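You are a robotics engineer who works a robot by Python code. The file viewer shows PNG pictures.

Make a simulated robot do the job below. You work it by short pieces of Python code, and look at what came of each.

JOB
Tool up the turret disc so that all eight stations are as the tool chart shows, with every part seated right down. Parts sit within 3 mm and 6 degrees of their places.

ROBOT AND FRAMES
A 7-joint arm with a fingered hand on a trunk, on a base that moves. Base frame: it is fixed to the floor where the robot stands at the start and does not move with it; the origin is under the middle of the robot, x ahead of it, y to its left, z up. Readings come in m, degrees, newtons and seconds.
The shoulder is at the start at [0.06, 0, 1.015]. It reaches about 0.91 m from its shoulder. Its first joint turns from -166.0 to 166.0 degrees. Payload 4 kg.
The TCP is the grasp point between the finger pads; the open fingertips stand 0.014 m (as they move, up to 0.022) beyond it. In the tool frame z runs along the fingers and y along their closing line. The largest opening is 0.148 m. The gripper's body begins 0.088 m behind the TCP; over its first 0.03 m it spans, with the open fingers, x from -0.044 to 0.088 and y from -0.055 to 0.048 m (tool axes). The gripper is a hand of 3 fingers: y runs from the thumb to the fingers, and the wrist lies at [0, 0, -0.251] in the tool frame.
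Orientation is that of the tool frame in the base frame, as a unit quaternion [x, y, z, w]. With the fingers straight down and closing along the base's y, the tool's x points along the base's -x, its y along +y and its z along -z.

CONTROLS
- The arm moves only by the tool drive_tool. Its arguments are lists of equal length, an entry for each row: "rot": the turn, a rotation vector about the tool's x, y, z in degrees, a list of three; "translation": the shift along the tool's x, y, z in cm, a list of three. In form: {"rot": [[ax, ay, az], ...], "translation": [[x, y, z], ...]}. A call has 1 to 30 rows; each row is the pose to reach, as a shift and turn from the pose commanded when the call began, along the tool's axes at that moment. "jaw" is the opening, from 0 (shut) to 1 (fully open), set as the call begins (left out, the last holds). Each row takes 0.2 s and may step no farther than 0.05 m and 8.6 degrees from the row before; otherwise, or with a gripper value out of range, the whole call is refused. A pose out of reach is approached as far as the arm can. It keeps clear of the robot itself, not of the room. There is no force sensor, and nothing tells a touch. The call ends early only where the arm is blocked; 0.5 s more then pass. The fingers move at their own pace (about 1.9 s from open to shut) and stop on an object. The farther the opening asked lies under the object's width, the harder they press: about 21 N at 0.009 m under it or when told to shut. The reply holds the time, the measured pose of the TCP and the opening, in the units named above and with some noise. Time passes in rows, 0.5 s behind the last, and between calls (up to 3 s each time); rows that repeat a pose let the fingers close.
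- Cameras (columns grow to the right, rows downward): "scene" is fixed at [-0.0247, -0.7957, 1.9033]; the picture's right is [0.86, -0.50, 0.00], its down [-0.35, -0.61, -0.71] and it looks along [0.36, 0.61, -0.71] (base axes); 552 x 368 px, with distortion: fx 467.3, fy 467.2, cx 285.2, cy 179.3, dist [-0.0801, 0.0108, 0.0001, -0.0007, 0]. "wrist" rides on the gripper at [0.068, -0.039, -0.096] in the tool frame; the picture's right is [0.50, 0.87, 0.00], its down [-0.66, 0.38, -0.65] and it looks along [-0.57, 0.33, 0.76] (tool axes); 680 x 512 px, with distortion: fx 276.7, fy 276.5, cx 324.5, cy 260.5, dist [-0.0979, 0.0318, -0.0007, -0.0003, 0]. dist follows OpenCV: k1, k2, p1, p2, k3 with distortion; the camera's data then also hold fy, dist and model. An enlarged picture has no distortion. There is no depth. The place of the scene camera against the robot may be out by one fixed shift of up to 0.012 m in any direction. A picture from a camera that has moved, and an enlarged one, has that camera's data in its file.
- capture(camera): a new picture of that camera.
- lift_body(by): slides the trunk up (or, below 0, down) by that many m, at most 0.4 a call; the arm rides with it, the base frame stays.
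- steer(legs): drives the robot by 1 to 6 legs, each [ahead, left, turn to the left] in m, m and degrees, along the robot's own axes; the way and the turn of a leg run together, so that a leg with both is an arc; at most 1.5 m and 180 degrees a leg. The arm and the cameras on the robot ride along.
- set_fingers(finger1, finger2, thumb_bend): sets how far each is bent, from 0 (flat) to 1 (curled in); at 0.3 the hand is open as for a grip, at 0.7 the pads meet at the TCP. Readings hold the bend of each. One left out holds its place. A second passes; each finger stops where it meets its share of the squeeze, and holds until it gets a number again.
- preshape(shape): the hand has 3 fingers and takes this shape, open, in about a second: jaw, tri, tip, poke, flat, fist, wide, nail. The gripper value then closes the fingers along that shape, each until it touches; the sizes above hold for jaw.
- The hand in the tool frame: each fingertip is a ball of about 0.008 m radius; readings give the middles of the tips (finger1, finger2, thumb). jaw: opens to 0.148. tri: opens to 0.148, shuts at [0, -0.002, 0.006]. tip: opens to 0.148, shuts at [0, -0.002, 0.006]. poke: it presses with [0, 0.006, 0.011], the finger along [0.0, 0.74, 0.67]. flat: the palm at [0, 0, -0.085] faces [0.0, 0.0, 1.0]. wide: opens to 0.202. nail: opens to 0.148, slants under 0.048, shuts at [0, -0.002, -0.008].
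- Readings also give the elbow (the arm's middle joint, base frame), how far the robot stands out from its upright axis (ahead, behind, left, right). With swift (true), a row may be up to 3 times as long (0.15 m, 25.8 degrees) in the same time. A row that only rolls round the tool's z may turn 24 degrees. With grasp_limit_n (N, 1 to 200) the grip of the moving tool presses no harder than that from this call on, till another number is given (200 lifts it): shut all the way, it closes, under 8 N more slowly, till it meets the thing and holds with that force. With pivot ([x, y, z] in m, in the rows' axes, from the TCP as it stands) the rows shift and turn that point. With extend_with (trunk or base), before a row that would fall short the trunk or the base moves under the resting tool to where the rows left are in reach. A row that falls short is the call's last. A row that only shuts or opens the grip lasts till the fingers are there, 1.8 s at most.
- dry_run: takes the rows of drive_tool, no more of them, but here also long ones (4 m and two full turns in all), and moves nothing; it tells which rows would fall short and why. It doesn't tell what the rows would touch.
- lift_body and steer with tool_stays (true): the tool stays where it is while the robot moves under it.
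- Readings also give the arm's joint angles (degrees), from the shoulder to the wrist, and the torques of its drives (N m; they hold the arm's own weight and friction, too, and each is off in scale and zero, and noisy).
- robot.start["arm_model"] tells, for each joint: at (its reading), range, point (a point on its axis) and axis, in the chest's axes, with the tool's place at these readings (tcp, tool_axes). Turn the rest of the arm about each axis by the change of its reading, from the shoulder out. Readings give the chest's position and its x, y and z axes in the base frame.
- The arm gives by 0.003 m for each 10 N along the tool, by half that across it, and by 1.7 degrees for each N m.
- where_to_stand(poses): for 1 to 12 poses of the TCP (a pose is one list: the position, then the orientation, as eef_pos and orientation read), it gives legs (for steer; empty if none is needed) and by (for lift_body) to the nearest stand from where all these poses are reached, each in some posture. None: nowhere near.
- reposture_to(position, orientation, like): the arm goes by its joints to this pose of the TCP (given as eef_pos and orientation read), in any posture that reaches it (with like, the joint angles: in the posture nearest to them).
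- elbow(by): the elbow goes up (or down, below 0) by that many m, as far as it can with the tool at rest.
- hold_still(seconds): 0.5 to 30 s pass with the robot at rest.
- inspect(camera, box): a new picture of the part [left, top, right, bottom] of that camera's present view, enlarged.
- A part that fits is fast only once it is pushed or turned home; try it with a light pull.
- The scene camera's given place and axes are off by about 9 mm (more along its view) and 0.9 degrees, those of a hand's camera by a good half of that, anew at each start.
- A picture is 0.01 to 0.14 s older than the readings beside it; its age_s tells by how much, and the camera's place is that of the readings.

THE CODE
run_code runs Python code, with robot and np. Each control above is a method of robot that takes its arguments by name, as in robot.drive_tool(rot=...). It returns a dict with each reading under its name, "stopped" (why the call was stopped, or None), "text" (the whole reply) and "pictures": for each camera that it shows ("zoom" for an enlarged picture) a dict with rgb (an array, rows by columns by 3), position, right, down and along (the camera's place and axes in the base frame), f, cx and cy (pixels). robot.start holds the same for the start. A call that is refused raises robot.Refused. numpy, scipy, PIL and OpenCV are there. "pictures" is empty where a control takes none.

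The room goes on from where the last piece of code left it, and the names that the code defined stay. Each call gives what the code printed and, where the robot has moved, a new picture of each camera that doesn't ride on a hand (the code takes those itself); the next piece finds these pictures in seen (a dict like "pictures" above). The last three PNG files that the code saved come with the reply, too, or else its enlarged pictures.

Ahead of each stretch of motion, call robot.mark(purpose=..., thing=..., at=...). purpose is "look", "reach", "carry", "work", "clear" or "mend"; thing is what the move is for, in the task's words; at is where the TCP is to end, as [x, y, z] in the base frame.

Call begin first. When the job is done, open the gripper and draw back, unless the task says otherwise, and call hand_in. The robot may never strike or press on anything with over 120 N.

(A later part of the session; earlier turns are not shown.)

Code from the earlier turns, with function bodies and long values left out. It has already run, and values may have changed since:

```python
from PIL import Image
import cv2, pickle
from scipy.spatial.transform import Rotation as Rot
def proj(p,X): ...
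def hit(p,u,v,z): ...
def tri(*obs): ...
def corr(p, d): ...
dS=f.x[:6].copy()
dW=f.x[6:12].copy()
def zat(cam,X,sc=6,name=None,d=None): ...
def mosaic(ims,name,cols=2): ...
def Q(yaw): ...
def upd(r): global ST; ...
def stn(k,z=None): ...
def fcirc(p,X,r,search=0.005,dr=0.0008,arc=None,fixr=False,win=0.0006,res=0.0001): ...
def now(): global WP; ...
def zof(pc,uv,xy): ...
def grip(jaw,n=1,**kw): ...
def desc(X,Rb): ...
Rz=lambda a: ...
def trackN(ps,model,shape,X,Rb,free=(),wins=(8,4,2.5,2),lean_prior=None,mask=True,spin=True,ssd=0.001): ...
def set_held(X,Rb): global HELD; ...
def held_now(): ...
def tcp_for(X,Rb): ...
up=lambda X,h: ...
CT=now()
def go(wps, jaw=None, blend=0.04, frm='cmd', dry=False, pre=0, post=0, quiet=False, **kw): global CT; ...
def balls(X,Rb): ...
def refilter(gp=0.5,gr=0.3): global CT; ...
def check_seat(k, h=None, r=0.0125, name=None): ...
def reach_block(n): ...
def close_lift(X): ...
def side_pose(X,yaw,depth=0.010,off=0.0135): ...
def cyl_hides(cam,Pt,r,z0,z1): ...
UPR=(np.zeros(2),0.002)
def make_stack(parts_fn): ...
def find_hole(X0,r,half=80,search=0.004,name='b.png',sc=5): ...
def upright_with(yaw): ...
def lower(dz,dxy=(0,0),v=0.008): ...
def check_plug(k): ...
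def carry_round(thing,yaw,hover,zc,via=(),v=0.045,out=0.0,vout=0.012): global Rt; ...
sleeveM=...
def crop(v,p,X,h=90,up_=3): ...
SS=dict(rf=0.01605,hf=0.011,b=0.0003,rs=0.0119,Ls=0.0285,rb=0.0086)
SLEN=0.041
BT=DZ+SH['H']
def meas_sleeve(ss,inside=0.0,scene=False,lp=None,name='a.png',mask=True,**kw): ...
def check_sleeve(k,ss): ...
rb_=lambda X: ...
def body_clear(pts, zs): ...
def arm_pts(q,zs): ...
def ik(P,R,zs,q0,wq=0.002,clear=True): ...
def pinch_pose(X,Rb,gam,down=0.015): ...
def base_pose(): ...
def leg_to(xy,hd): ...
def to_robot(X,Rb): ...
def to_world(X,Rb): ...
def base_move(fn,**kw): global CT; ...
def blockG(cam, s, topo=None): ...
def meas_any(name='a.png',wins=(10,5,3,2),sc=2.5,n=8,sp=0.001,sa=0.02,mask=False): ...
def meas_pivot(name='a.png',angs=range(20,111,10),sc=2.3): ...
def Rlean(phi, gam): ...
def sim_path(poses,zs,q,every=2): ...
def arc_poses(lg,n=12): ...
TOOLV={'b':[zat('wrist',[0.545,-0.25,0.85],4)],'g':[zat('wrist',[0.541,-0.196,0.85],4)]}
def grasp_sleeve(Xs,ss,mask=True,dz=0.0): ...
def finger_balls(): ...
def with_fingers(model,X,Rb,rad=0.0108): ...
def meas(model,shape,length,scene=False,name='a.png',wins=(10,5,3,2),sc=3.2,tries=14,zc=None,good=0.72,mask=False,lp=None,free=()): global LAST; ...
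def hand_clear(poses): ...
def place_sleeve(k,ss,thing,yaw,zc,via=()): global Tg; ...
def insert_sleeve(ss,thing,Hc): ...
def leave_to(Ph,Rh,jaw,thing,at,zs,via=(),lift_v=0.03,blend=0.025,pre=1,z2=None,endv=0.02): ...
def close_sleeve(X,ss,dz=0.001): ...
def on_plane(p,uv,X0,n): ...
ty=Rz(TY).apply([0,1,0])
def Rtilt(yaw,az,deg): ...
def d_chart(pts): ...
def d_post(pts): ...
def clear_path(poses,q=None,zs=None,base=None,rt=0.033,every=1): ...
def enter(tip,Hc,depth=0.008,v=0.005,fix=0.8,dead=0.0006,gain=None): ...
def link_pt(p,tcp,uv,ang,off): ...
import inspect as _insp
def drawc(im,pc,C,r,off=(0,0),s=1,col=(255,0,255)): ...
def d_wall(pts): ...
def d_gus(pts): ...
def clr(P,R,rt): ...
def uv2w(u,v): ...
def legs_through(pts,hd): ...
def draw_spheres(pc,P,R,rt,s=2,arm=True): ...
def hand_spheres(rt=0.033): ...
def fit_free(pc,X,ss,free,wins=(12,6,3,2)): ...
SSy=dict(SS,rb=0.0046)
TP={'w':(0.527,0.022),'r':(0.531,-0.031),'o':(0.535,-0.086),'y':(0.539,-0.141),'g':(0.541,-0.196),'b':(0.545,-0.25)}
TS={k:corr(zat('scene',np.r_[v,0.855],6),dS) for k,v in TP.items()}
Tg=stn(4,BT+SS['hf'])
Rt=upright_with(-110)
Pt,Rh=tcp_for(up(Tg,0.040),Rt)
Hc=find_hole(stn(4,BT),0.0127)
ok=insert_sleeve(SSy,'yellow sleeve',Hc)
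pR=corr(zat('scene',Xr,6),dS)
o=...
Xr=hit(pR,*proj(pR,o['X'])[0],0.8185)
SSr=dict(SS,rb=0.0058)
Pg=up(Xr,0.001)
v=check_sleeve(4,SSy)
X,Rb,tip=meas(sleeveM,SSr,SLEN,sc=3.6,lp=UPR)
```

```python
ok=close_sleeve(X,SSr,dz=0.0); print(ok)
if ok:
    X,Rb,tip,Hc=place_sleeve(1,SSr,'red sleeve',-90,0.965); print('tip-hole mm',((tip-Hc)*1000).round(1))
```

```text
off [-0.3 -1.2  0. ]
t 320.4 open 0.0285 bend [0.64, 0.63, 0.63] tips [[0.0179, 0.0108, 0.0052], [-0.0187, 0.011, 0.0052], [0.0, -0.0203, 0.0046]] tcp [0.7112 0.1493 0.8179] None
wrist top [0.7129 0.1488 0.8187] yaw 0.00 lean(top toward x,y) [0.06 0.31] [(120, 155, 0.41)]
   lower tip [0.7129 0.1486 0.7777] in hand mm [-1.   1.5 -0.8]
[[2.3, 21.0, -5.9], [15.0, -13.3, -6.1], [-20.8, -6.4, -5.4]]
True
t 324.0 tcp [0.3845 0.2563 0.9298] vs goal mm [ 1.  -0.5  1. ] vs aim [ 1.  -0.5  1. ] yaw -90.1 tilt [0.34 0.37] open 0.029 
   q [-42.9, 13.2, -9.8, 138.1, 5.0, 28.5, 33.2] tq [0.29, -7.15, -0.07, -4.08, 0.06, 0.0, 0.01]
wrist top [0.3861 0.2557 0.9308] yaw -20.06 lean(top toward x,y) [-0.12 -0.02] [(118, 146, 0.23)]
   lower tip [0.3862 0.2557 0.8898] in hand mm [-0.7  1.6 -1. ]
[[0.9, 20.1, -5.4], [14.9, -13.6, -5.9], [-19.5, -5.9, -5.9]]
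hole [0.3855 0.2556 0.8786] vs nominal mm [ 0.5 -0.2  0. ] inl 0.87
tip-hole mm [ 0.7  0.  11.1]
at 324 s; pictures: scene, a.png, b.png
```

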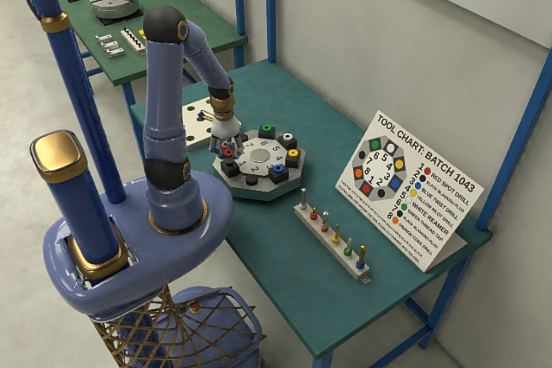

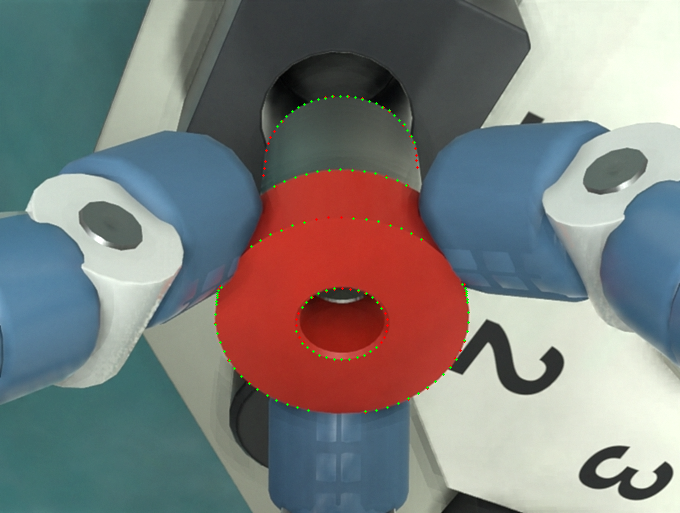

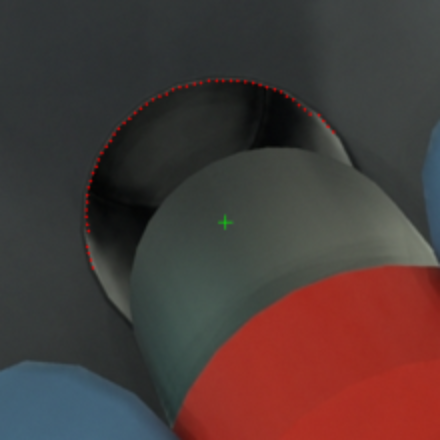

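```python
pf1=corr(robot.capture(camera='wrist')['pictures']['wrist'],dW)
ok=insert_sleeve(SSr,'red sleeve',Hc); print(ok)
Image.fromarray(pf1['rgb']).save('b.png')
mosaic([crop(corr(TOOLV[k],dW)['rgb'],corr(TOOLV[k],dW),np.r_[TP[k],0.85],200,1) for k in 'wroygb'],'c.png',3)
for k in 'wroygb': print(k,corr(TOOLV[k],dW)['position'],TOOLV[k]['f'],TOOLV[k]['rgb'].shape)
```

```text
t 325.3 tcp [0.384  0.2566 0.9102] vs goal mm [-0.3  0.3 -2.5] vs aim [ 0.2 -0.  -2. ] yaw -90.12 tilt [0.32 0.4 ] open 0.0291 
   q [-42.3, 16.2, -9.0, 138.6, 6.3, 25.0, 32.3] tq [-0.25, -7.7, -0.03, -3.97, 0.01, -0.09, 0.04]
wrist top [0.3854 0.256  0.9114] yaw -20.07 lean(top toward x,y) [ 0.11 -0.22] [(126, 151, 0.21)]
   lower tip [0.3854 0.2562 0.8704] in hand mm [-0.6  1.5 -1.2]
[[1.1, 20.1, -5.7], [15.1, -13.7, -6.1], [-20.5, -7.0, -6.3]]
t 326.4 tcp [0.3844 0.2568 0.8954] vs goal mm [ 0.7  0.2 -0.7] vs aim [ 0.7  0.2 -0.7] yaw -90.02 tilt [0.38 0.36] open 0.029 
   q [-41.3, 19.0, -8.0, 138.8, 7.4, 22.0, 31.2] tq [-0.45, -7.77, -0.26, -3.67, 0.04, -0.14, 0.0]
wrist top [0.3859 0.2562 0.8966] yaw -19.97 lean(top toward x,y) [ 0.03 -0.04] [(101, 119, 0.37)]
   lower tip [0.3858 0.2562 0.8556] in hand mm [-0.6  1.4 -1.1]
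[[1.1, 20.1, -5.6], [15.1, -13.6, -6.1], [-20.5, -7.0, -6.2]] [0.385  0.2558 0.8896]
True
Traceback (most recent call last):
  File "code134", line 4, in <module>
    mosaic([crop(corr(TOOLV[k],dW)['rgb'],corr(TOOLV[k],dW),np.r_[TP[k],0.85],200,1) for k in 'wroygb'],'c.png',3)
                 ~~~~^^^^^^^^^^^^^
  File "code7", line 4, in corr
    R=camR(p); R2=R@Rot.from_rotvec(d[3:6]).as_matrix(); q=dict(p)
  File "code5", line 7, in camR
    M=np.array([p['right'],p['down'],p['along']],float).T
                ~^^^^^^^^^
TypeError: list indices must be integers or slices, not str
at 326 s; pictures: scene, a.png, b.png
```

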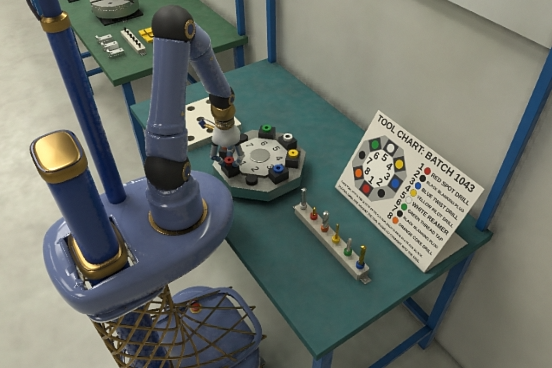

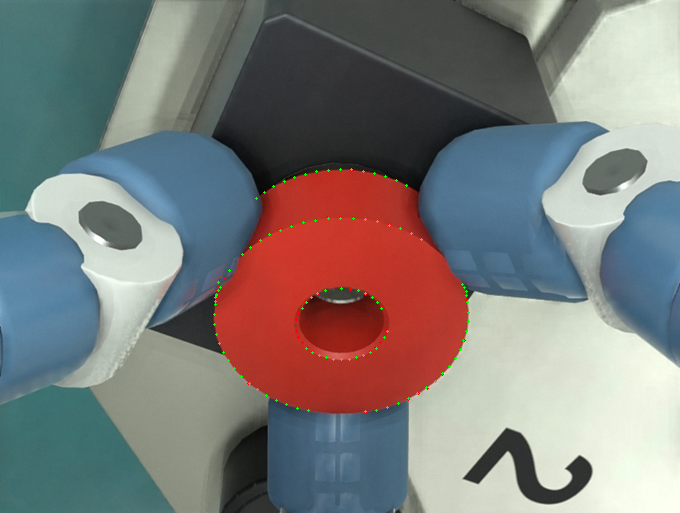

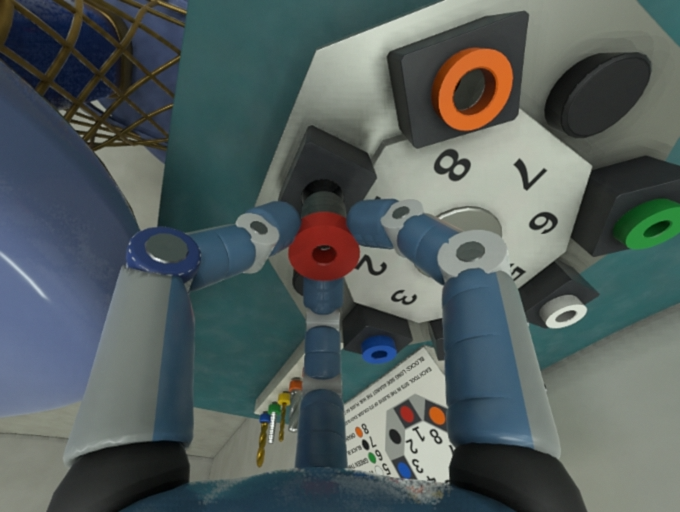

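```python
ims=[]
for k in 'wroygb':
    print(k,[(np.round(p['position'],3).tolist(),round(p['f'])) for p in TOOLV[k]])
for j in range(len(TOOLV['w'])):
    for k in 'wroygb':
        p=corr(TOOLV[k][min(j,len(TOOLV[k])-1)],dW); ims.append(cv2.resize(p['rgb'],(340,256),interpolation=cv2.INTER_AREA))
mosaic(ims[:18],'a.png',3)
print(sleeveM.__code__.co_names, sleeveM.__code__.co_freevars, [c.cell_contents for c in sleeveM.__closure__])
f=sleeveM.__closure__[0].cell_contents; print(f(SS))
```

```text
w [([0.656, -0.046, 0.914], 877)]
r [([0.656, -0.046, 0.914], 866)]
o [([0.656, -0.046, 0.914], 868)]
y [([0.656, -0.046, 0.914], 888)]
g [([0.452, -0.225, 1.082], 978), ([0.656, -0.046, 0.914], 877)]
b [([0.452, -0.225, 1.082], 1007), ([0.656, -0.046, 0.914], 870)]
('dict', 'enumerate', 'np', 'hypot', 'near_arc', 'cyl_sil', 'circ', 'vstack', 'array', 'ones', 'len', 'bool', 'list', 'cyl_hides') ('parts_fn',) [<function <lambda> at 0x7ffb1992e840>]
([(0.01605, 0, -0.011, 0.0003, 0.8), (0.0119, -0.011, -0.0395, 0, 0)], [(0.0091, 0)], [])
at 326 s; pictures: a.png
```

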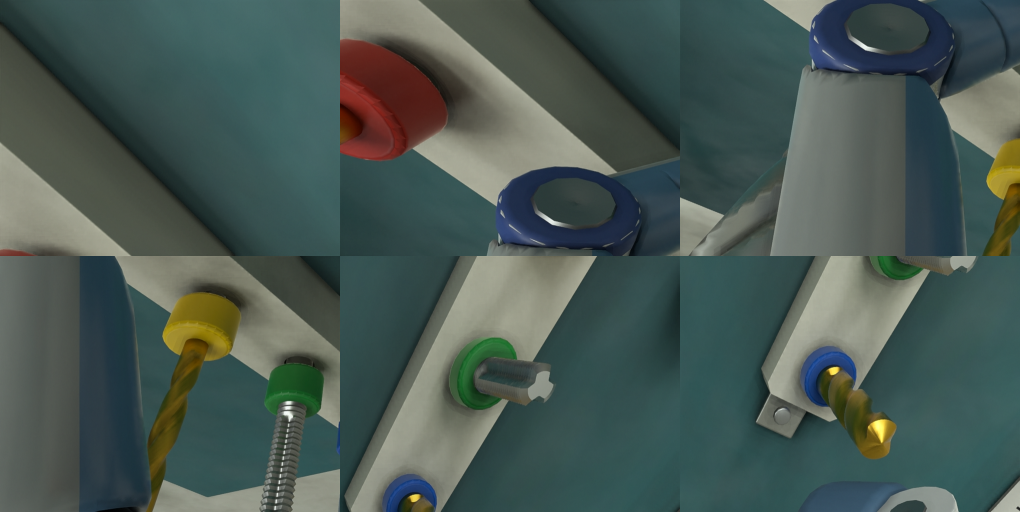

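```python
collarM=make_stack(lambda s:([(s['rc'],0,-s['hc'],s['b'],0.8)],[],[(s['rt'],s['Lt'],0)]))
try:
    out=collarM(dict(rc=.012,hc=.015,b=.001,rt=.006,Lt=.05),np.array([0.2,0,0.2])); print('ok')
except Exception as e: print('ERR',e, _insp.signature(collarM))
pg=[corr(p,dW) for p in TOOLV['g']]+[TS['g']]
mosaic([cv2.resize(p['rgb'],None,fx=1,fy=1) for p in pg[:2]]+[corr(TOOLV['y'][0],dW)['rgb']]+[corr(TOOLV['b'][0],dW)['rgb']],'a.png',2)
Image.fromarray(cv2.resize(TS['g']['rgb'],None,fx=2,fy=2,interpolation=cv2.INTER_CUBIC)).save('b.png')
```

```text
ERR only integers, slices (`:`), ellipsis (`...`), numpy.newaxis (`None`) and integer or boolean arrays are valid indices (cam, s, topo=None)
at 326 s; pictures: a.png, b.png
```

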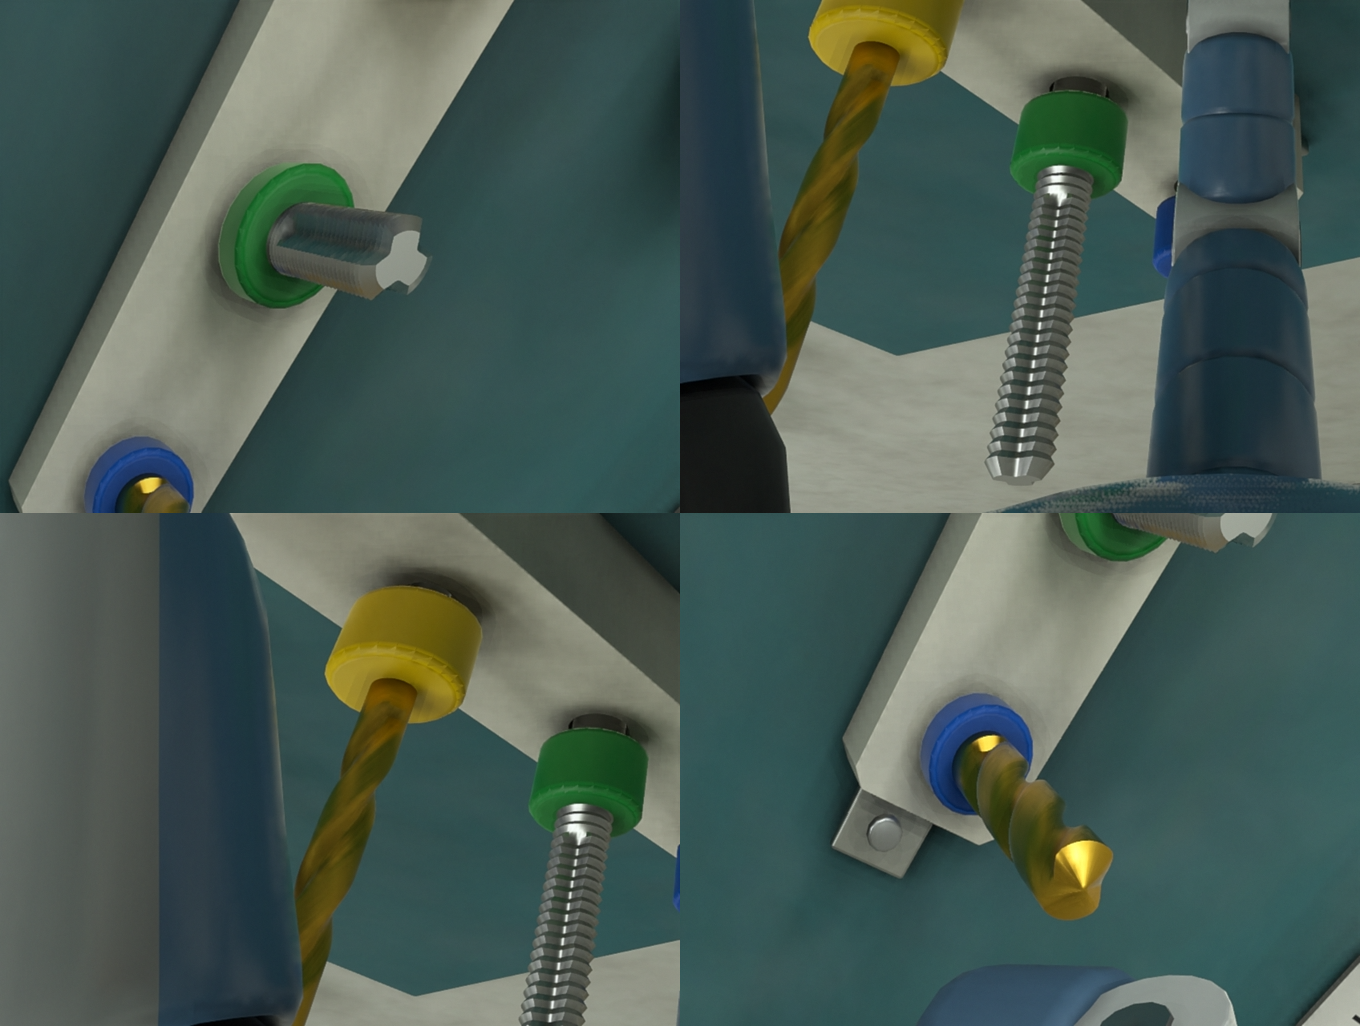

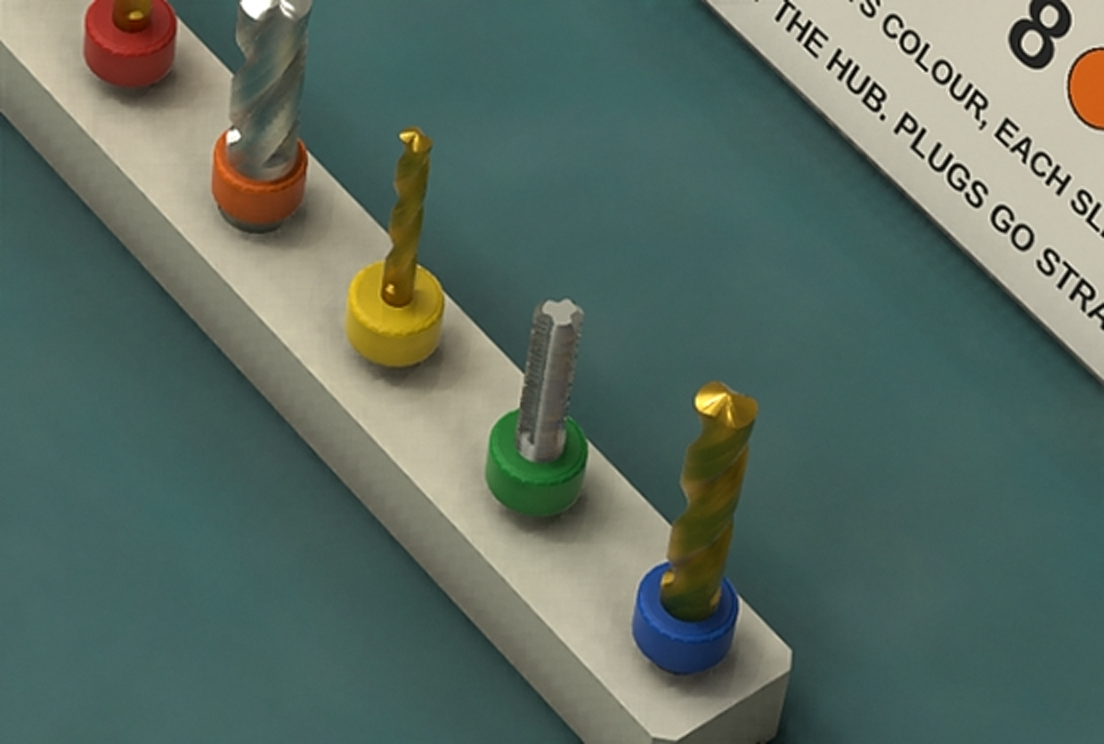

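```python
print(tri((pg[0],404,260),(pg[1],340,478),(pg[2],280.3,155.3)))
Xg=tri((pg[0],295,236),(pg[1],385,172),(pg[2],270,223)); print(Xg)
Xg=Xg[0] if isinstance(Xg,tuple) else Xg
print(collarM(np.array([0.2,0,0.2]),dict(rc=.012,hc=.015,b=.001,rt=.006,Lt=.05))[0].shape)
o=trackN(pg,collarM,dict(rc=.0115,hc=.015,b=.001,rt=.006,Lt=.05),np.array(Xg),Rz(0),free=('rc','hc','b'),wins=(10,6,3,2),lean_prior=UPR,spin=False,mask=False,ssd=0.003)
print(o['X'],o['shape'],o['info'])
mosaic([crop(v,p,o['X'],100,2) for v,p in zip(o['vis'],pg)],'a.png',3)
```

```text
(array([ 0.542 , -0.1967,  0.8783]), [np.float64(0.4), np.float64(0.5), np.float64(0.6)])
(array([ 0.5414, -0.1968,  0.826 ]), [np.float64(0.4), np.float64(1.0), np.float64(1.0)])
(109, 7)
[ 0.5414 -0.1971  0.8255] {'rc': np.float64(0.011916538655098757), 'hc': np.float64(0.015078264237655905), 'b': np.float64(-0.0013419648445581645), 'rt': 0.006, 'Lt': 0.05} [(88, 109, 0.24), (46, 109, 0.79), (70, 109, 0.61)]
at 326 s; pictures: a.png
```

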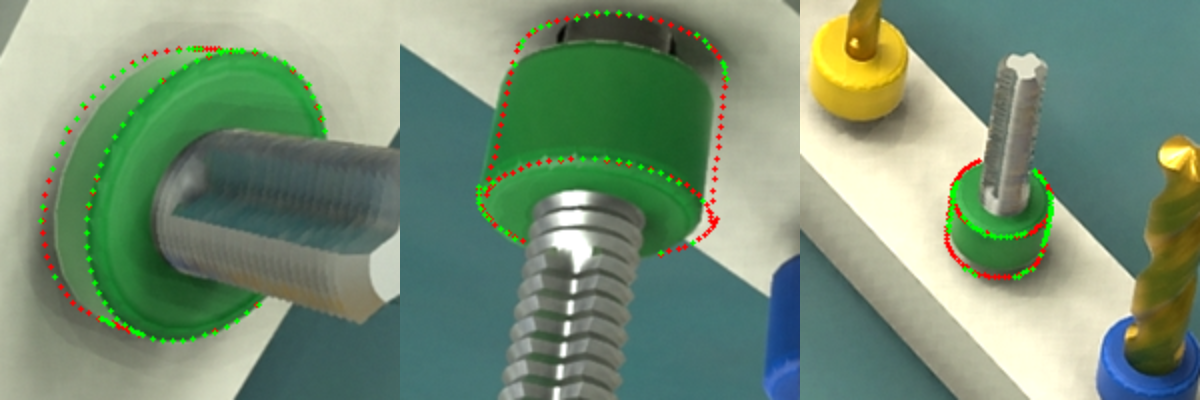

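```python
vis=[]
for p,nm in zip(pg+[corr(TOOLV['y'][0],dW)],['top','side','scene','yside']):
    X0=np.array([0.5414,-0.197,0.8258]) if nm!='yside' else np.array([0.5377,-0.142,0.8258])
    best=None; rng=np.random.default_rng(0)
    for i in range(8):
        o=trackN([p],collarM,dict(rc=.012,hc=.013,b=.001,rt=.006 if nm!='yside' else 0.004,Lt=.05),X0+rng.normal(size=3)*0.0007*(i>0),Rz(0),free=('hc',),wins=(8,5,3,2),lean_prior=UPR,spin=False,mask=False,ssd=0.003)
        if best is None or o['info'][0][0]>best['info'][0][0]: best=o
    o=best; print(nm,o['X'],round(o['shape']['hc'],4),o['info'],'at z .826:',hit(p,*proj(p,o['X'])[0],0.826)); vis.append(crop(o['vis'][0],p,o['X'],100,2))
mosaic(vis,'a.png',4)
```

```text
top [ 0.542  -0.1969  0.8262] 0.0124 [(93, 109, 0.21)] at z .826: [ 0.5421 -0.1968  0.826 ]
side [ 0.5378 -0.2003  0.8253] 0.0139 [(97, 109, 0.34)] at z .826: [ 0.5388 -0.1991  0.826 ]
scene [ 0.5504 -0.1878  0.8099] 0.013 [(98, 109, 0.2)] at z .826: [ 0.5419 -0.1969  0.826 ]
yside [ 0.5346 -0.1437  0.8258] 0.0141 [(94, 113, 0.48)] at z .826: [ 0.5348 -0.1436  0.826 ]
at 326 s; pictures: a.png
```

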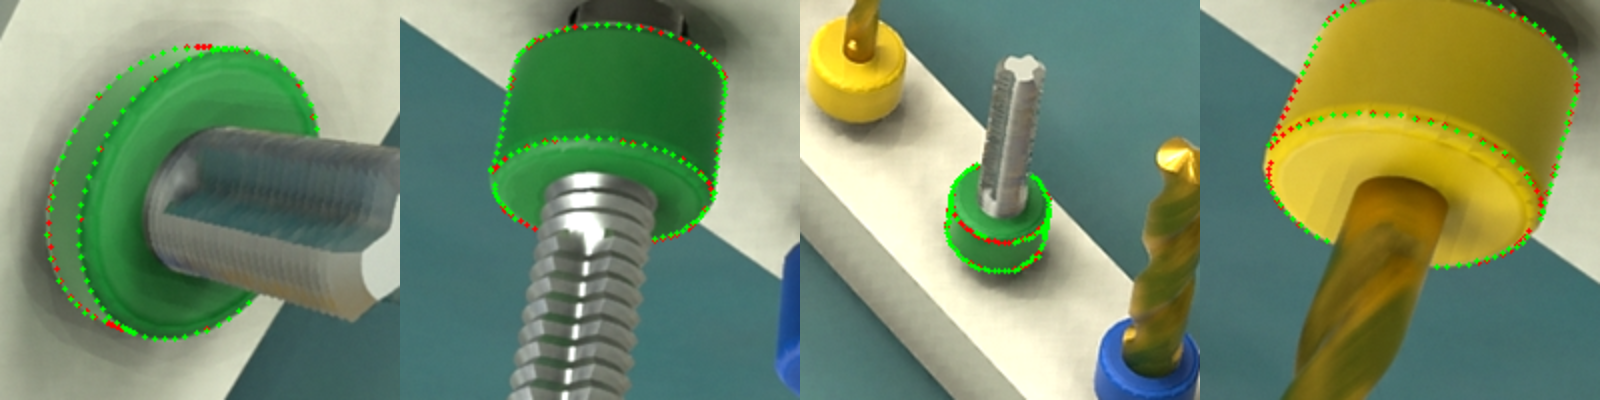

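```python
RT={'w':0.008,'r':0.005,'o':0.009,'y':0.004,'g':0.006,'b':0.007}
tipx={'w':(221,131),'r':(220,222),'o':(226,148),'y':(228,147),'g':(235,174),'b':(245,104)}
XT={};LT={};vis=[]
for k in 'wroygb':
    p=TS[k]; best=None; rng=np.random.default_rng(0)
    X0=np.r_[0.542,-0.1969,0.826]+ty*0.055*{'w':4,'r':3,'o':2,'y':1,'g':0,'b':-1}[k]
    for i in range(6):
        o=trackN([p],collarM,dict(rc=.0118,hc=.0135,b=.001,rt=RT[k],Lt=.05),X0+rng.normal(size=3)*0.0007*(i>0),Rz(0),wins=(8,5,3,2),lean_prior=UPR,spin=False,mask=False,ssd=0.003)
        if best is None or o['info'][0][0]>best['info'][0][0]: best=o
    XT[k]=hit(p,*proj(p,best['X'])[0],0.826)
    c=proj(p,np.r_[TP[k],0.86])[0]; uv=np.round(c)+np.array(tipx[k])/2-110
    LT[k]=zof(p,uv,XT[k][:2])-0.826
    print(k,XT[k],((XT[k]-X0)*1000).round(1),best['info'],'Lt',round(LT[k],4)); vis.append(crop(best['vis'][0],p,XT[k],50,4))
mosaic(vis,'a.png',3)
# rack top: corner seen in the top view and scene view
pb=corr(TOOLV['b'][0],dW)
print(tri((pb,843-680,738-512),(TS['g'],658/2,740/2)), tri((pb,980-680,843-512),(TS['g'],790/2,652/2)))
print(tri((pb,1083-680,886-512),(TS['g'],722/2,392/2)))
```

```text
w [0.5273 0.0235 0.826 ] [ 0.1  0.9 -0. ] [(84, 103, 0.22)] Lt 0.0659
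r [ 0.5309 -0.0316  0.826 ] [-0.   0.7 -0. ] [(106, 111, 0.2)] Lt 0.0335
o [ 0.5348 -0.0864  0.826 ] [ 0.2  0.7 -0. ] [(92, 101, 0.23)] Lt 0.0613
y [ 0.5385 -0.1417  0.826 ] [ 0.2  0.4 -0. ] [(103, 113, 0.22)] Lt 0.0627
g [ 0.5421 -0.1966  0.826 ] [ 0.1  0.3 -0. ] [(96, 109, 0.21)] Lt 0.0517
b [ 0.5456 -0.2518  0.826 ] [-0.1 -0.1 -0. ] [(97, 107, 0.2)] Lt 0.0798
(array([ 0.5236, -0.2678,  0.8024]), [np.float64(4.0), np.float64(4.0)]) (array([ 0.5637, -0.2697,  0.8126]), [np.float64(0.8), np.float64(0.8)])
(array([ 0.5445, -0.2516,  0.9071]), [np.float64(0.5), np.float64(0.5)])
at 326 s; pictures: a.png
```

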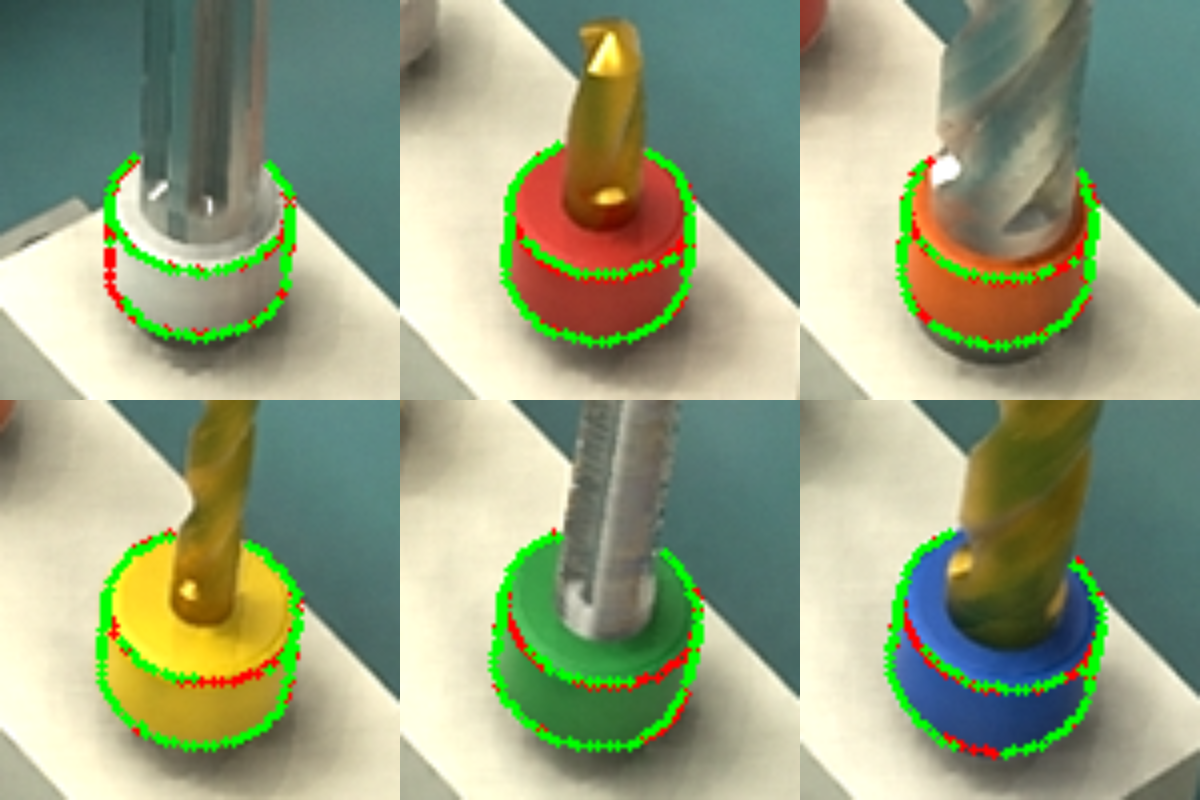

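```python
LT['b']=0.081; RACK=0.8075
toolM=make_stack(lambda s:([(s['rc'],0,-s['hc'],s['b'],0.8),(s['rs'],-s['hc'],-s['hc']-s['Ls'],0,0)],[],[(s['rt'],s['Lt'],0)]))
def TSH(k,Ls=0.029): return dict(rc=0.0118,hc=0.0137,b=0.001,rs=RT[k],Ls=Ls,rt=RT[k]+0.0003,Lt=LT[k])
NAME={'w':'white reamer','r':'red spot drill','o':'orange core drill','y':'yellow pilot drill','g':'green thread tap','b':'blue twist drill'}
STN={'w':5,'r':1,'o':8,'y':4,'g':6,'b':3}
def look_tool(k):
    set_held(XT[k],Rz(0)); sh=TSH(k); X,Rb,tip=meas(collarM,sh,0.0137,sc=3.6,lp=UPR,zc=-0.005); print(balls(X,Rb)); return X
k='w'; Pg=up(XT[k],0.001)
r=leave_to(Pg,Q(-70),0.31,NAME[k],Pg,0.945,endv=0.012)
v=check_sleeve(1,SSr); Image.fromarray(v).save('b.png')
X=look_tool(k); print(ST['fingertips'])
pf=corr(robot.capture(camera='wrist')['pictures']['wrist'],dW); Image.fromarray(pf['rgb']).save('c.png')
```

```text
t 330.9 tcp [0.527  0.0223 0.826 ] vs goal mm [-0.3 -1.2 -1. ] vs aim [-0.3 -1.2 -1. ] yaw -69.82 tilt [0.07 0.11] open 0.0465 
   q [2.9, 38.3, -9.7, 121.6, 17.0, 21.4, -42.3] tq [0.27, -10.21, -0.36, -2.85, 0.0, 0.02, 0.02]
sleeve 1 top above nominal mm 0.6 [(145, 158, 0.21)]
wrist top [0.5259 0.0224 0.8279] yaw 0.00 lean(top toward x,y) [0.01 0.01] [(72, 103, 0.37)]
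   lower tip [0.5259 0.0224 0.8142] in hand mm [ 0.5 -1.  -1.9]
[[6.5, 29.9, -7.7], [23.7, -19.7, -7.0], [-28.4, -10.5, -7.9]]
[[0.0263, 0.0154, 0.0059], [-0.0261, 0.0144, 0.0051], [0.0005, -0.0313, 0.006]]
at 331 s; pictures: scene, b.png, a.png, c.png
```

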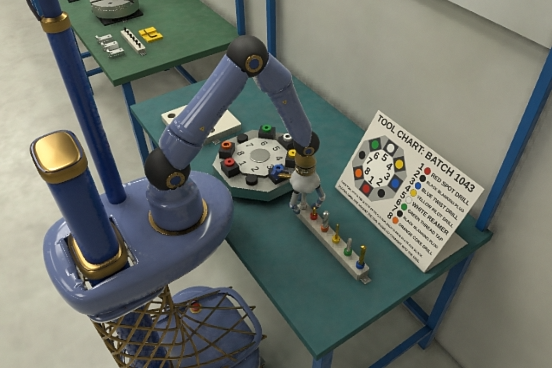

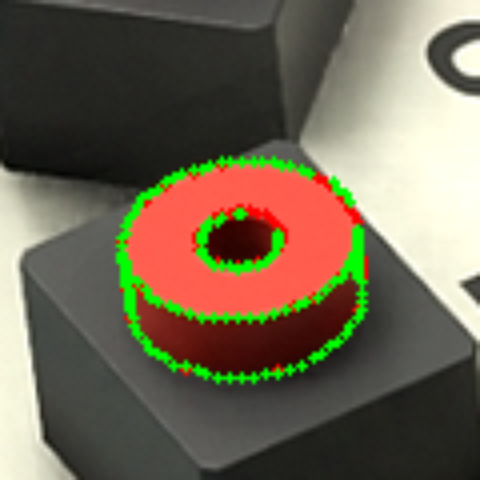

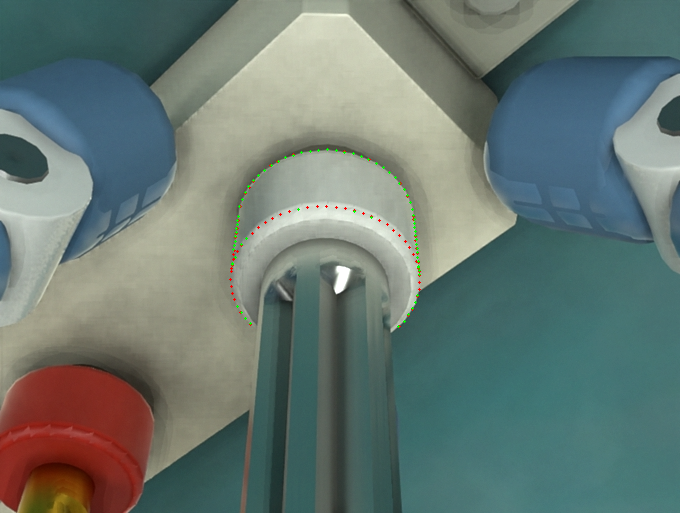

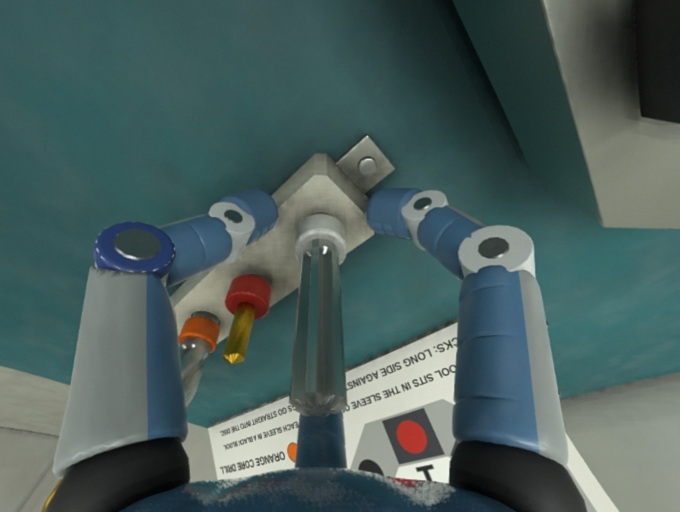

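```python
def TSH(k,Ls=0.029): return dict(rc=0.012,hc=0.014,b=0.001,rs=RT[k],Ls=Ls,rt=RT[k]+0.0003,Lt=LT[k])
X=look_tool(k); P,R=now(); print((X-P)*1000)
grip(0.06)
set_held(X,Rz(0)); X,Rb,tip=meas(collarM,TSH(k),0.014,sc=3.6,lp=(np.zeros(2),0.01),zc=-0.005); b=np.array(balls(X,Rb)); print(b.tolist())
if b[:,2].max()<-3 and b[:,2].min()>-10:
    Tg=stn(STN[k],BT+0.011+0.014); robot.mark(purpose='carry',thing=NAME[k],at=Tg.tolist())
    Pc,Rc=CT; go([(up(Pc,0.03),Rc,0.012),(up(Pc,0.06),Rc,0.025)],blend=0.005); refilter()
    X,Rb=held_now(); pa_=corr(zat('wrist',up(X,-0.01),3.2,'b.png'),dW); pb_=corr(zat('scene',up(X,-0.01),6,'c.png'),dS)
```

```text
wrist top [0.5269 0.0215 0.8262] yaw 0.00 lean(top toward x,y) [ 0.02 -0.01] [(75, 103, 0.4)]
   lower tip [0.5269 0.0215 0.8125] in hand mm [-0.7 -0.4 -0.3]
[[5.5, 30.8, -6.1], [22.6, -18.8, -5.4], [-29.4, -9.6, -6.3]]
[-0.1163 -0.7509  0.2529]
t 332.0 open 0.0232 bend [0.66, 0.66, 0.64] tips [[0.0142, 0.008, 0.0039], [-0.0146, 0.0081, 0.0051], [-0.0003, -0.0176, 0.0049]] tcp [0.5269 0.0233 0.825 ] None
wrist top [0.5274 0.0217 0.8267] yaw 0.00 lean(top toward x,y) [-1.22  0.33] [(53, 63, 0.43)]
   lower tip [0.5277 0.0216 0.8127] in hand mm [-1.6 -0.1 -1.7]
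[[2.0, 17.7, -5.5], [12.0, -9.3, -7.1], [-17.1, -4.7, -6.3]]
t 333.7 tcp [0.5274 0.0227 0.8871] vs goal mm [ 0.3 -0.2  0.6] vs aim [ 0.3 -0.2  0.6] yaw -69.84 tilt [0.08 0.13] open 0.0231 
   q [-0.4, 29.2, -13.4, 122.3, 13.5, 29.8, -39.1] tq [-0.31, -9.71, -1.22, -4.59, -0.05, 0.13, 0.07]
at 334 s; pictures: scene, a.png, b.png, c.png
```

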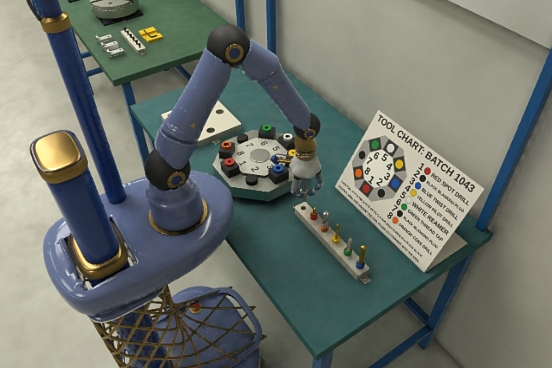

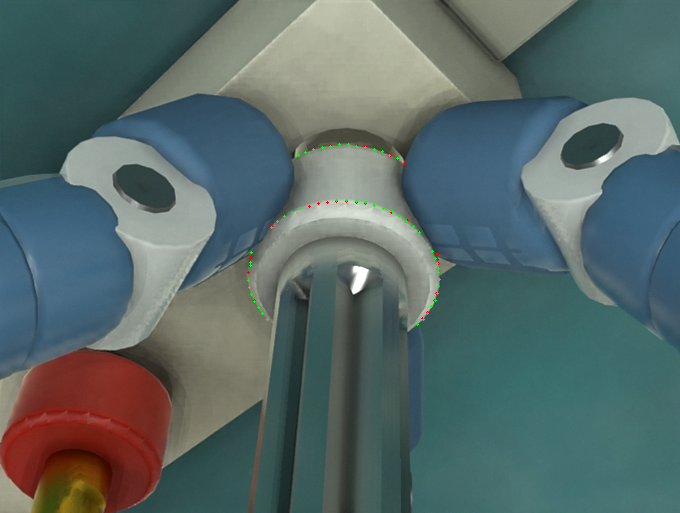

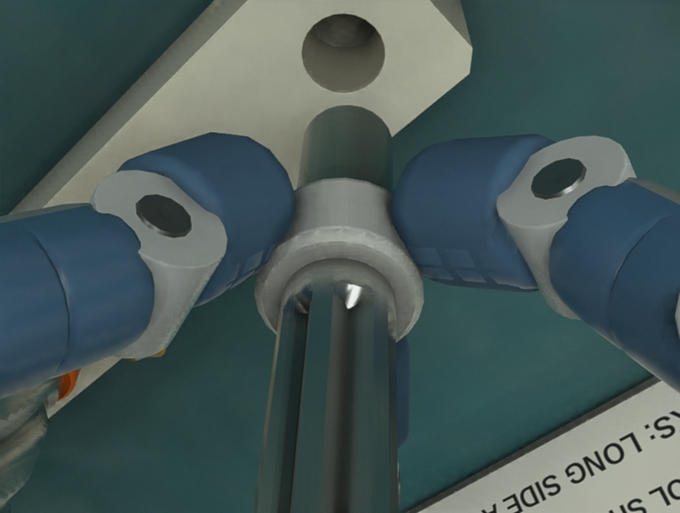

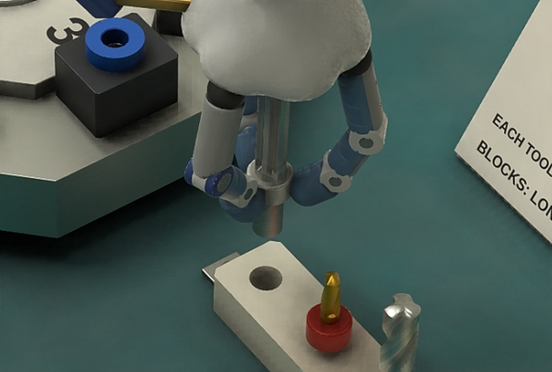

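```python
X,Rb=held_now(); mdl=with_fingers(toolM,X,Rb)
for Ls in (0.026,0.029,0.032):
    o=trackN([pa_],mdl,TSH(k,Ls),X,Rz(0),free=('Ls','rs'),wins=(10,6,3,2),lean_prior=UPR,spin=False,mask=False,ssd=0.004); print(Ls,desc(o['X'],o['R']),o['info'],round(o['shape']['Ls'],4),round(o['shape']['rs'],4))
o2=trackN([pb_],mdl,o['shape'],o['X'],Rz(0),free=('Ls',),wins=(6,3,2),lean_prior=UPR,spin=False,mask=False,ssd=0.004); print(desc(o2['X'],o2['R']),o2['info'],o2['shape']['Ls'])
mosaic([crop(o['vis'][0],pa_,up(X,-0.015),160,2),crop(o2['vis'][0],pb_,up(X,-0.015),64,5)],'a.png',2)
# the rack's hole and top
for z in (0.806,0.8075,0.809):
    h=fcirc(pa_,np.r_[XT[k][:2],z],0.0085,search=0.004,dr=0.001); print(z,h['C'],h['r'],h['inl'])
```

```text
0.026 top [0.5281 0.021  0.8887] yaw -0.00 lean(top toward x,y) [-0.17 -0.14] [(72, 111, 0.48)] 0.031 0.0075
0.029 top [0.5281 0.021  0.8887] yaw 0.00 lean(top toward x,y) [-0.15 -0.11] [(72, 111, 0.49)] 0.031 0.0075
0.032 top [0.5281 0.021  0.8887] yaw -0.00 lean(top toward x,y) [-0.17 -0.13] [(73, 111, 0.48)] 0.031 0.0075
top [0.5279 0.0248 0.8868] yaw 0.00 lean(top toward x,y) [-0.02  0.01] [(68, 104, 0.35)] 0.031484919614781934
0.806 [0.5278 0.021  0.806 ] 0.008864635171450249 1.0
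0.8075 [0.5273 0.0214 0.8075] 0.008791904476708953 1.0
0.809 [0.5268 0.0218 0.809 ] 0.008714337150309621 1.0
at 334 s; pictures: a.png
```

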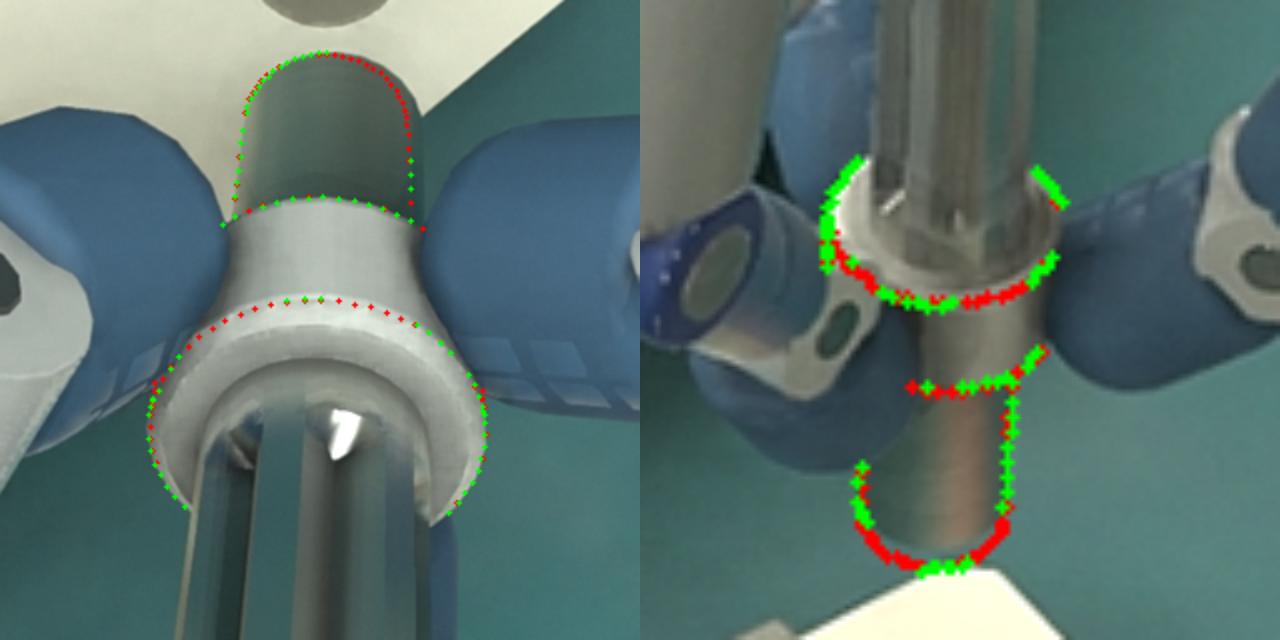

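```python
def multi(ps,mdl,sh,X,Rb,free=(),lp=None,n=10,wins=(8,5,3,2),ssd=0.003):
    rng=np.random.default_rng(1); best=None
    for i in range(n):
        kk=float(i>0); t=trackN(ps,mdl,sh,X+kk*rng.normal(size=3)*0.0006,Rot.from_rotvec(kk*rng.normal(size=3)*[.02,.02,0])*Rb,free=free,wins=wins if i%2==0 else wins[1:],lean_prior=lp,spin=False,mask=False,ssd=ssd)
        sc=sum(a[0] for a in t['info'])
        if best is None or sc>best[0]: best=(sc,t)
    return best[1]
for Ls in (0.027,0.028,0.029,0.030,0.031):
    o=multi([pa_],mdl,TSH(k,Ls),X,Rb,n=6); 
    d=hit(pb_,*proj(pb_,o['X'])[0],o['X'][2])
    o2=multi([pb_],mdl,TSH(k,Ls),o['X'],o['R'],lp=(o['R'].apply([0,0,1])[:2],0.001),n=4,wins=(5,3,2))
    print(Ls,desc(o['X'],o['R']),o['info'],o2['info'])
    if Ls==0.029: mosaic([crop(o['vis'][0],pa_,up(X,-0.015),160,2),crop(o2['vis'][0],pb_,up(X,-0.015),64,5)],'a.png',2)
```

```text
0.027 top [0.5282 0.0208 0.8888] yaw 0.07 lean(top toward x,y) [ 1.32 -3.02] [(94, 112, 0.31)] [(65, 99, 0.5)]
0.028 top [0.5282 0.0207 0.8888] yaw 0.06 lean(top toward x,y) [ 0.76 -2.48] [(96, 112, 0.25)] [(69, 99, 0.57)]
0.029 top [0.5281 0.0208 0.8888] yaw 0.06 lean(top toward x,y) [ 0.12 -1.85] [(93, 112, 0.18)] [(87, 100, 0.36)]
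0.03 top [0.528  0.0209 0.8889] yaw 0.06 lean(top toward x,y) [-0.59 -1.23] [(90, 112, 0.21)] [(84, 103, 0.19)]
0.031 top [0.5275 0.0213 0.8892] yaw 0.07 lean(top toward x,y) [-1.59 -0.41] [(101, 112, 0.25)] [(63, 104, 0.46)]
at 334 s; pictures: a.png
```

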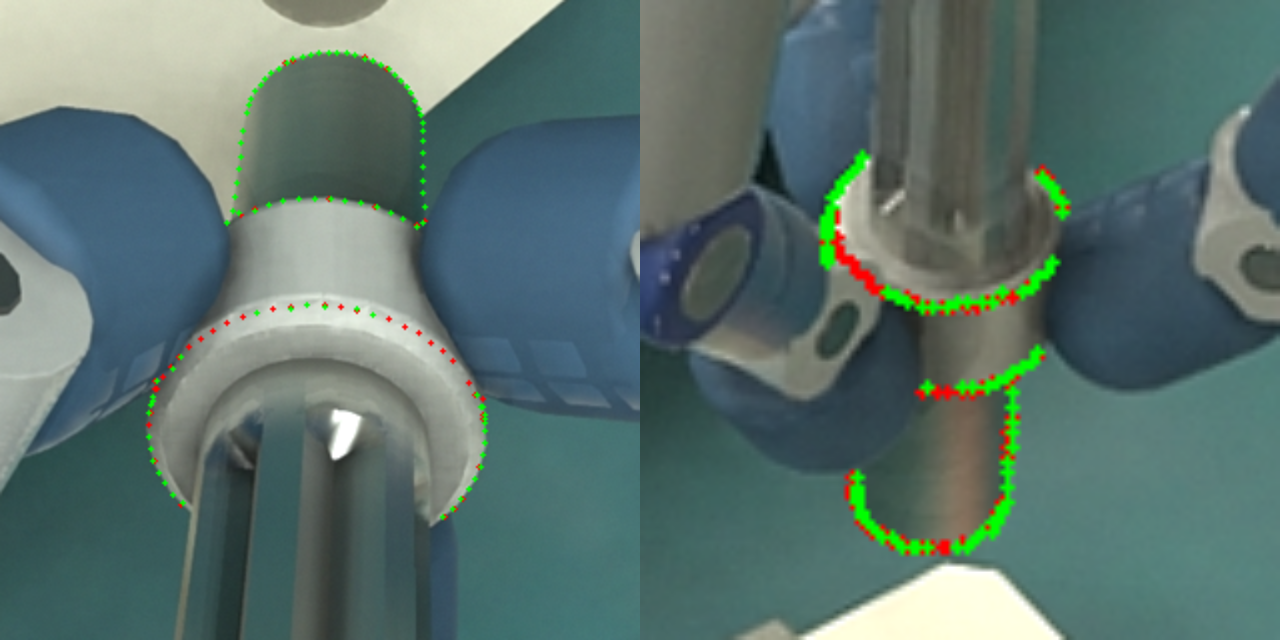

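```python
LS=0.030; TL=0.014+LS+0.001; STOP=BT+0.011
RB={'w':0.0091,'o':0.0098,'b':0.0080,'g':0.0069,'r':0.0058,'y':0.0047}
def meas_tool(k,inside=0.0,lp=None,name='a.png',scene=False,Ls=None):
    X,Rb=held_now(); pc=corr(zat('wrist',X+Rb.apply([0,0,-0.015]),3.6),dW); mdl=with_fingers(toolM,X,Rb)
    sh=TSH(k,Ls or LS)
    if inside>0:
        sh['Ls']=max(sh['Ls']+0.001-inside,0.0005)
    o=multi([pc],mdl,sh,X,Rb,lp=lp,n=6); global LAST,PCW; LAST=o; PCW=pc; vis=[crop(o['vis'][0],pc,X+Rb.apply([0,0,-0.015]),200,1)]
    set_held(o['X'],o['R']); tip=o['X']+o['R'].apply([0,0,-TL]); print('tool',desc(o['X'],o['R']),o['info'],'\n   tip',tip,'in hand mm',(HELD[0]*1000).round(1),balls(o['X'],o['R']))
    if name: Image.fromarray(cv2.resize(o['vis'][0],None,fx=1.3,fy=1.3)).save(name)
    return o['X'],o['R'],tip
def find_bore(k,name='b.png'):
    X0=stn(STN[k],STOP); pc=corr(zat('wrist',X0,5),dW); az=np.degrees(np.arctan2(*(pc['position']-X0)[1::-1]))
    a=fcirc(pc,X0,0.01605,search=0.003,dr=0.0,fixr=True,arc=(az-70,az+70),win=0.0005)
    b=fcirc(pc,a['C'],RB[k]-0.0001,search=0.001,dr=0.0,fixr=True,arc=(az-80,az+80),win=0.0004)
    print('rim vs nominal mm',((a['C']-X0)*1000).round(1),round(a['inl'],2),'bore',((b['C']-X0)*1000).round(1),round(b['inl'],2))
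    im=cv2.resize(pc['rgb'],None,fx=1.5,fy=1.5,interpolation=cv2.INTER_CUBIC); drawc(im,pc,a['C'],0.01605,s=1.5); drawc(im,pc,a['C'],RB[k],s=1.5)
    Image.fromarray(im).save(name); return a['C']
o=multi([pa_],mdl,TSH(k,LS),X,Rb,n=6); set_held(o['X'],o['R'])
Tg=stn(STN[k],STOP+0.014)
carry_round(NAME[k],-70,0.040,0.972)
X,Rb,tip=meas_tool(k); Hc=find_bore(k); print('tip-hole mm',((tip-Hc)*1000).round(1))
ps_=corr(zat('scene',tip,6),dS); im=cv2.resize(ps_['rgb'],None,fx=4,fy=4,interpolation=cv2.INTER_CUBIC); drawc(im,ps_,Hc,0.016,s=4); drawc(im,ps_,X+Rb.apply([0,0,-0.044]),RT[k],s=4,col=(0,255,0)); c=(proj(ps_,tip)[0]*4).astype(int); Image.fromarray(im[c[1]-350:c[1]+250,c[0]-300:c[0]+300]).save('c.png')
```

```text
t 336.5 tcp [0.6128 0.275  0.9397] vs goal mm [-1.1  2.  -2.1] vs aim [-1.1  2.  -2.1] yaw -70.06 tilt [-0.71 -1.09] open 0.0231 
   q [-28.0, 39.2, -11.7, 89.9, 8.3, 52.9, -2.0] tq [-0.03, -12.55, -1.14, -5.77, 0.03, 0.03, 0.02]
tool top [0.6131 0.2735 0.9419] yaw -0.18 lean(top toward x,y) [0.07 0.74] [(86, 110, 0.28)] 
   tip [0.6131 0.273  0.8969] in hand mm [-1.5 -0.2 -2.1] [[2.4, 16.5, -7.9], [12.2, -9.5, -7.3], [-16.8, -4.9, -6.8]]
rim vs nominal mm [-2.9  3.4  0. ] 0.55 bore [-3.   2.3  0. ] 0.43
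tip-hole mm [ 1.5 -1.7  7.2]
at 337 s; pictures: scene, a.png, b.png, c.png
```

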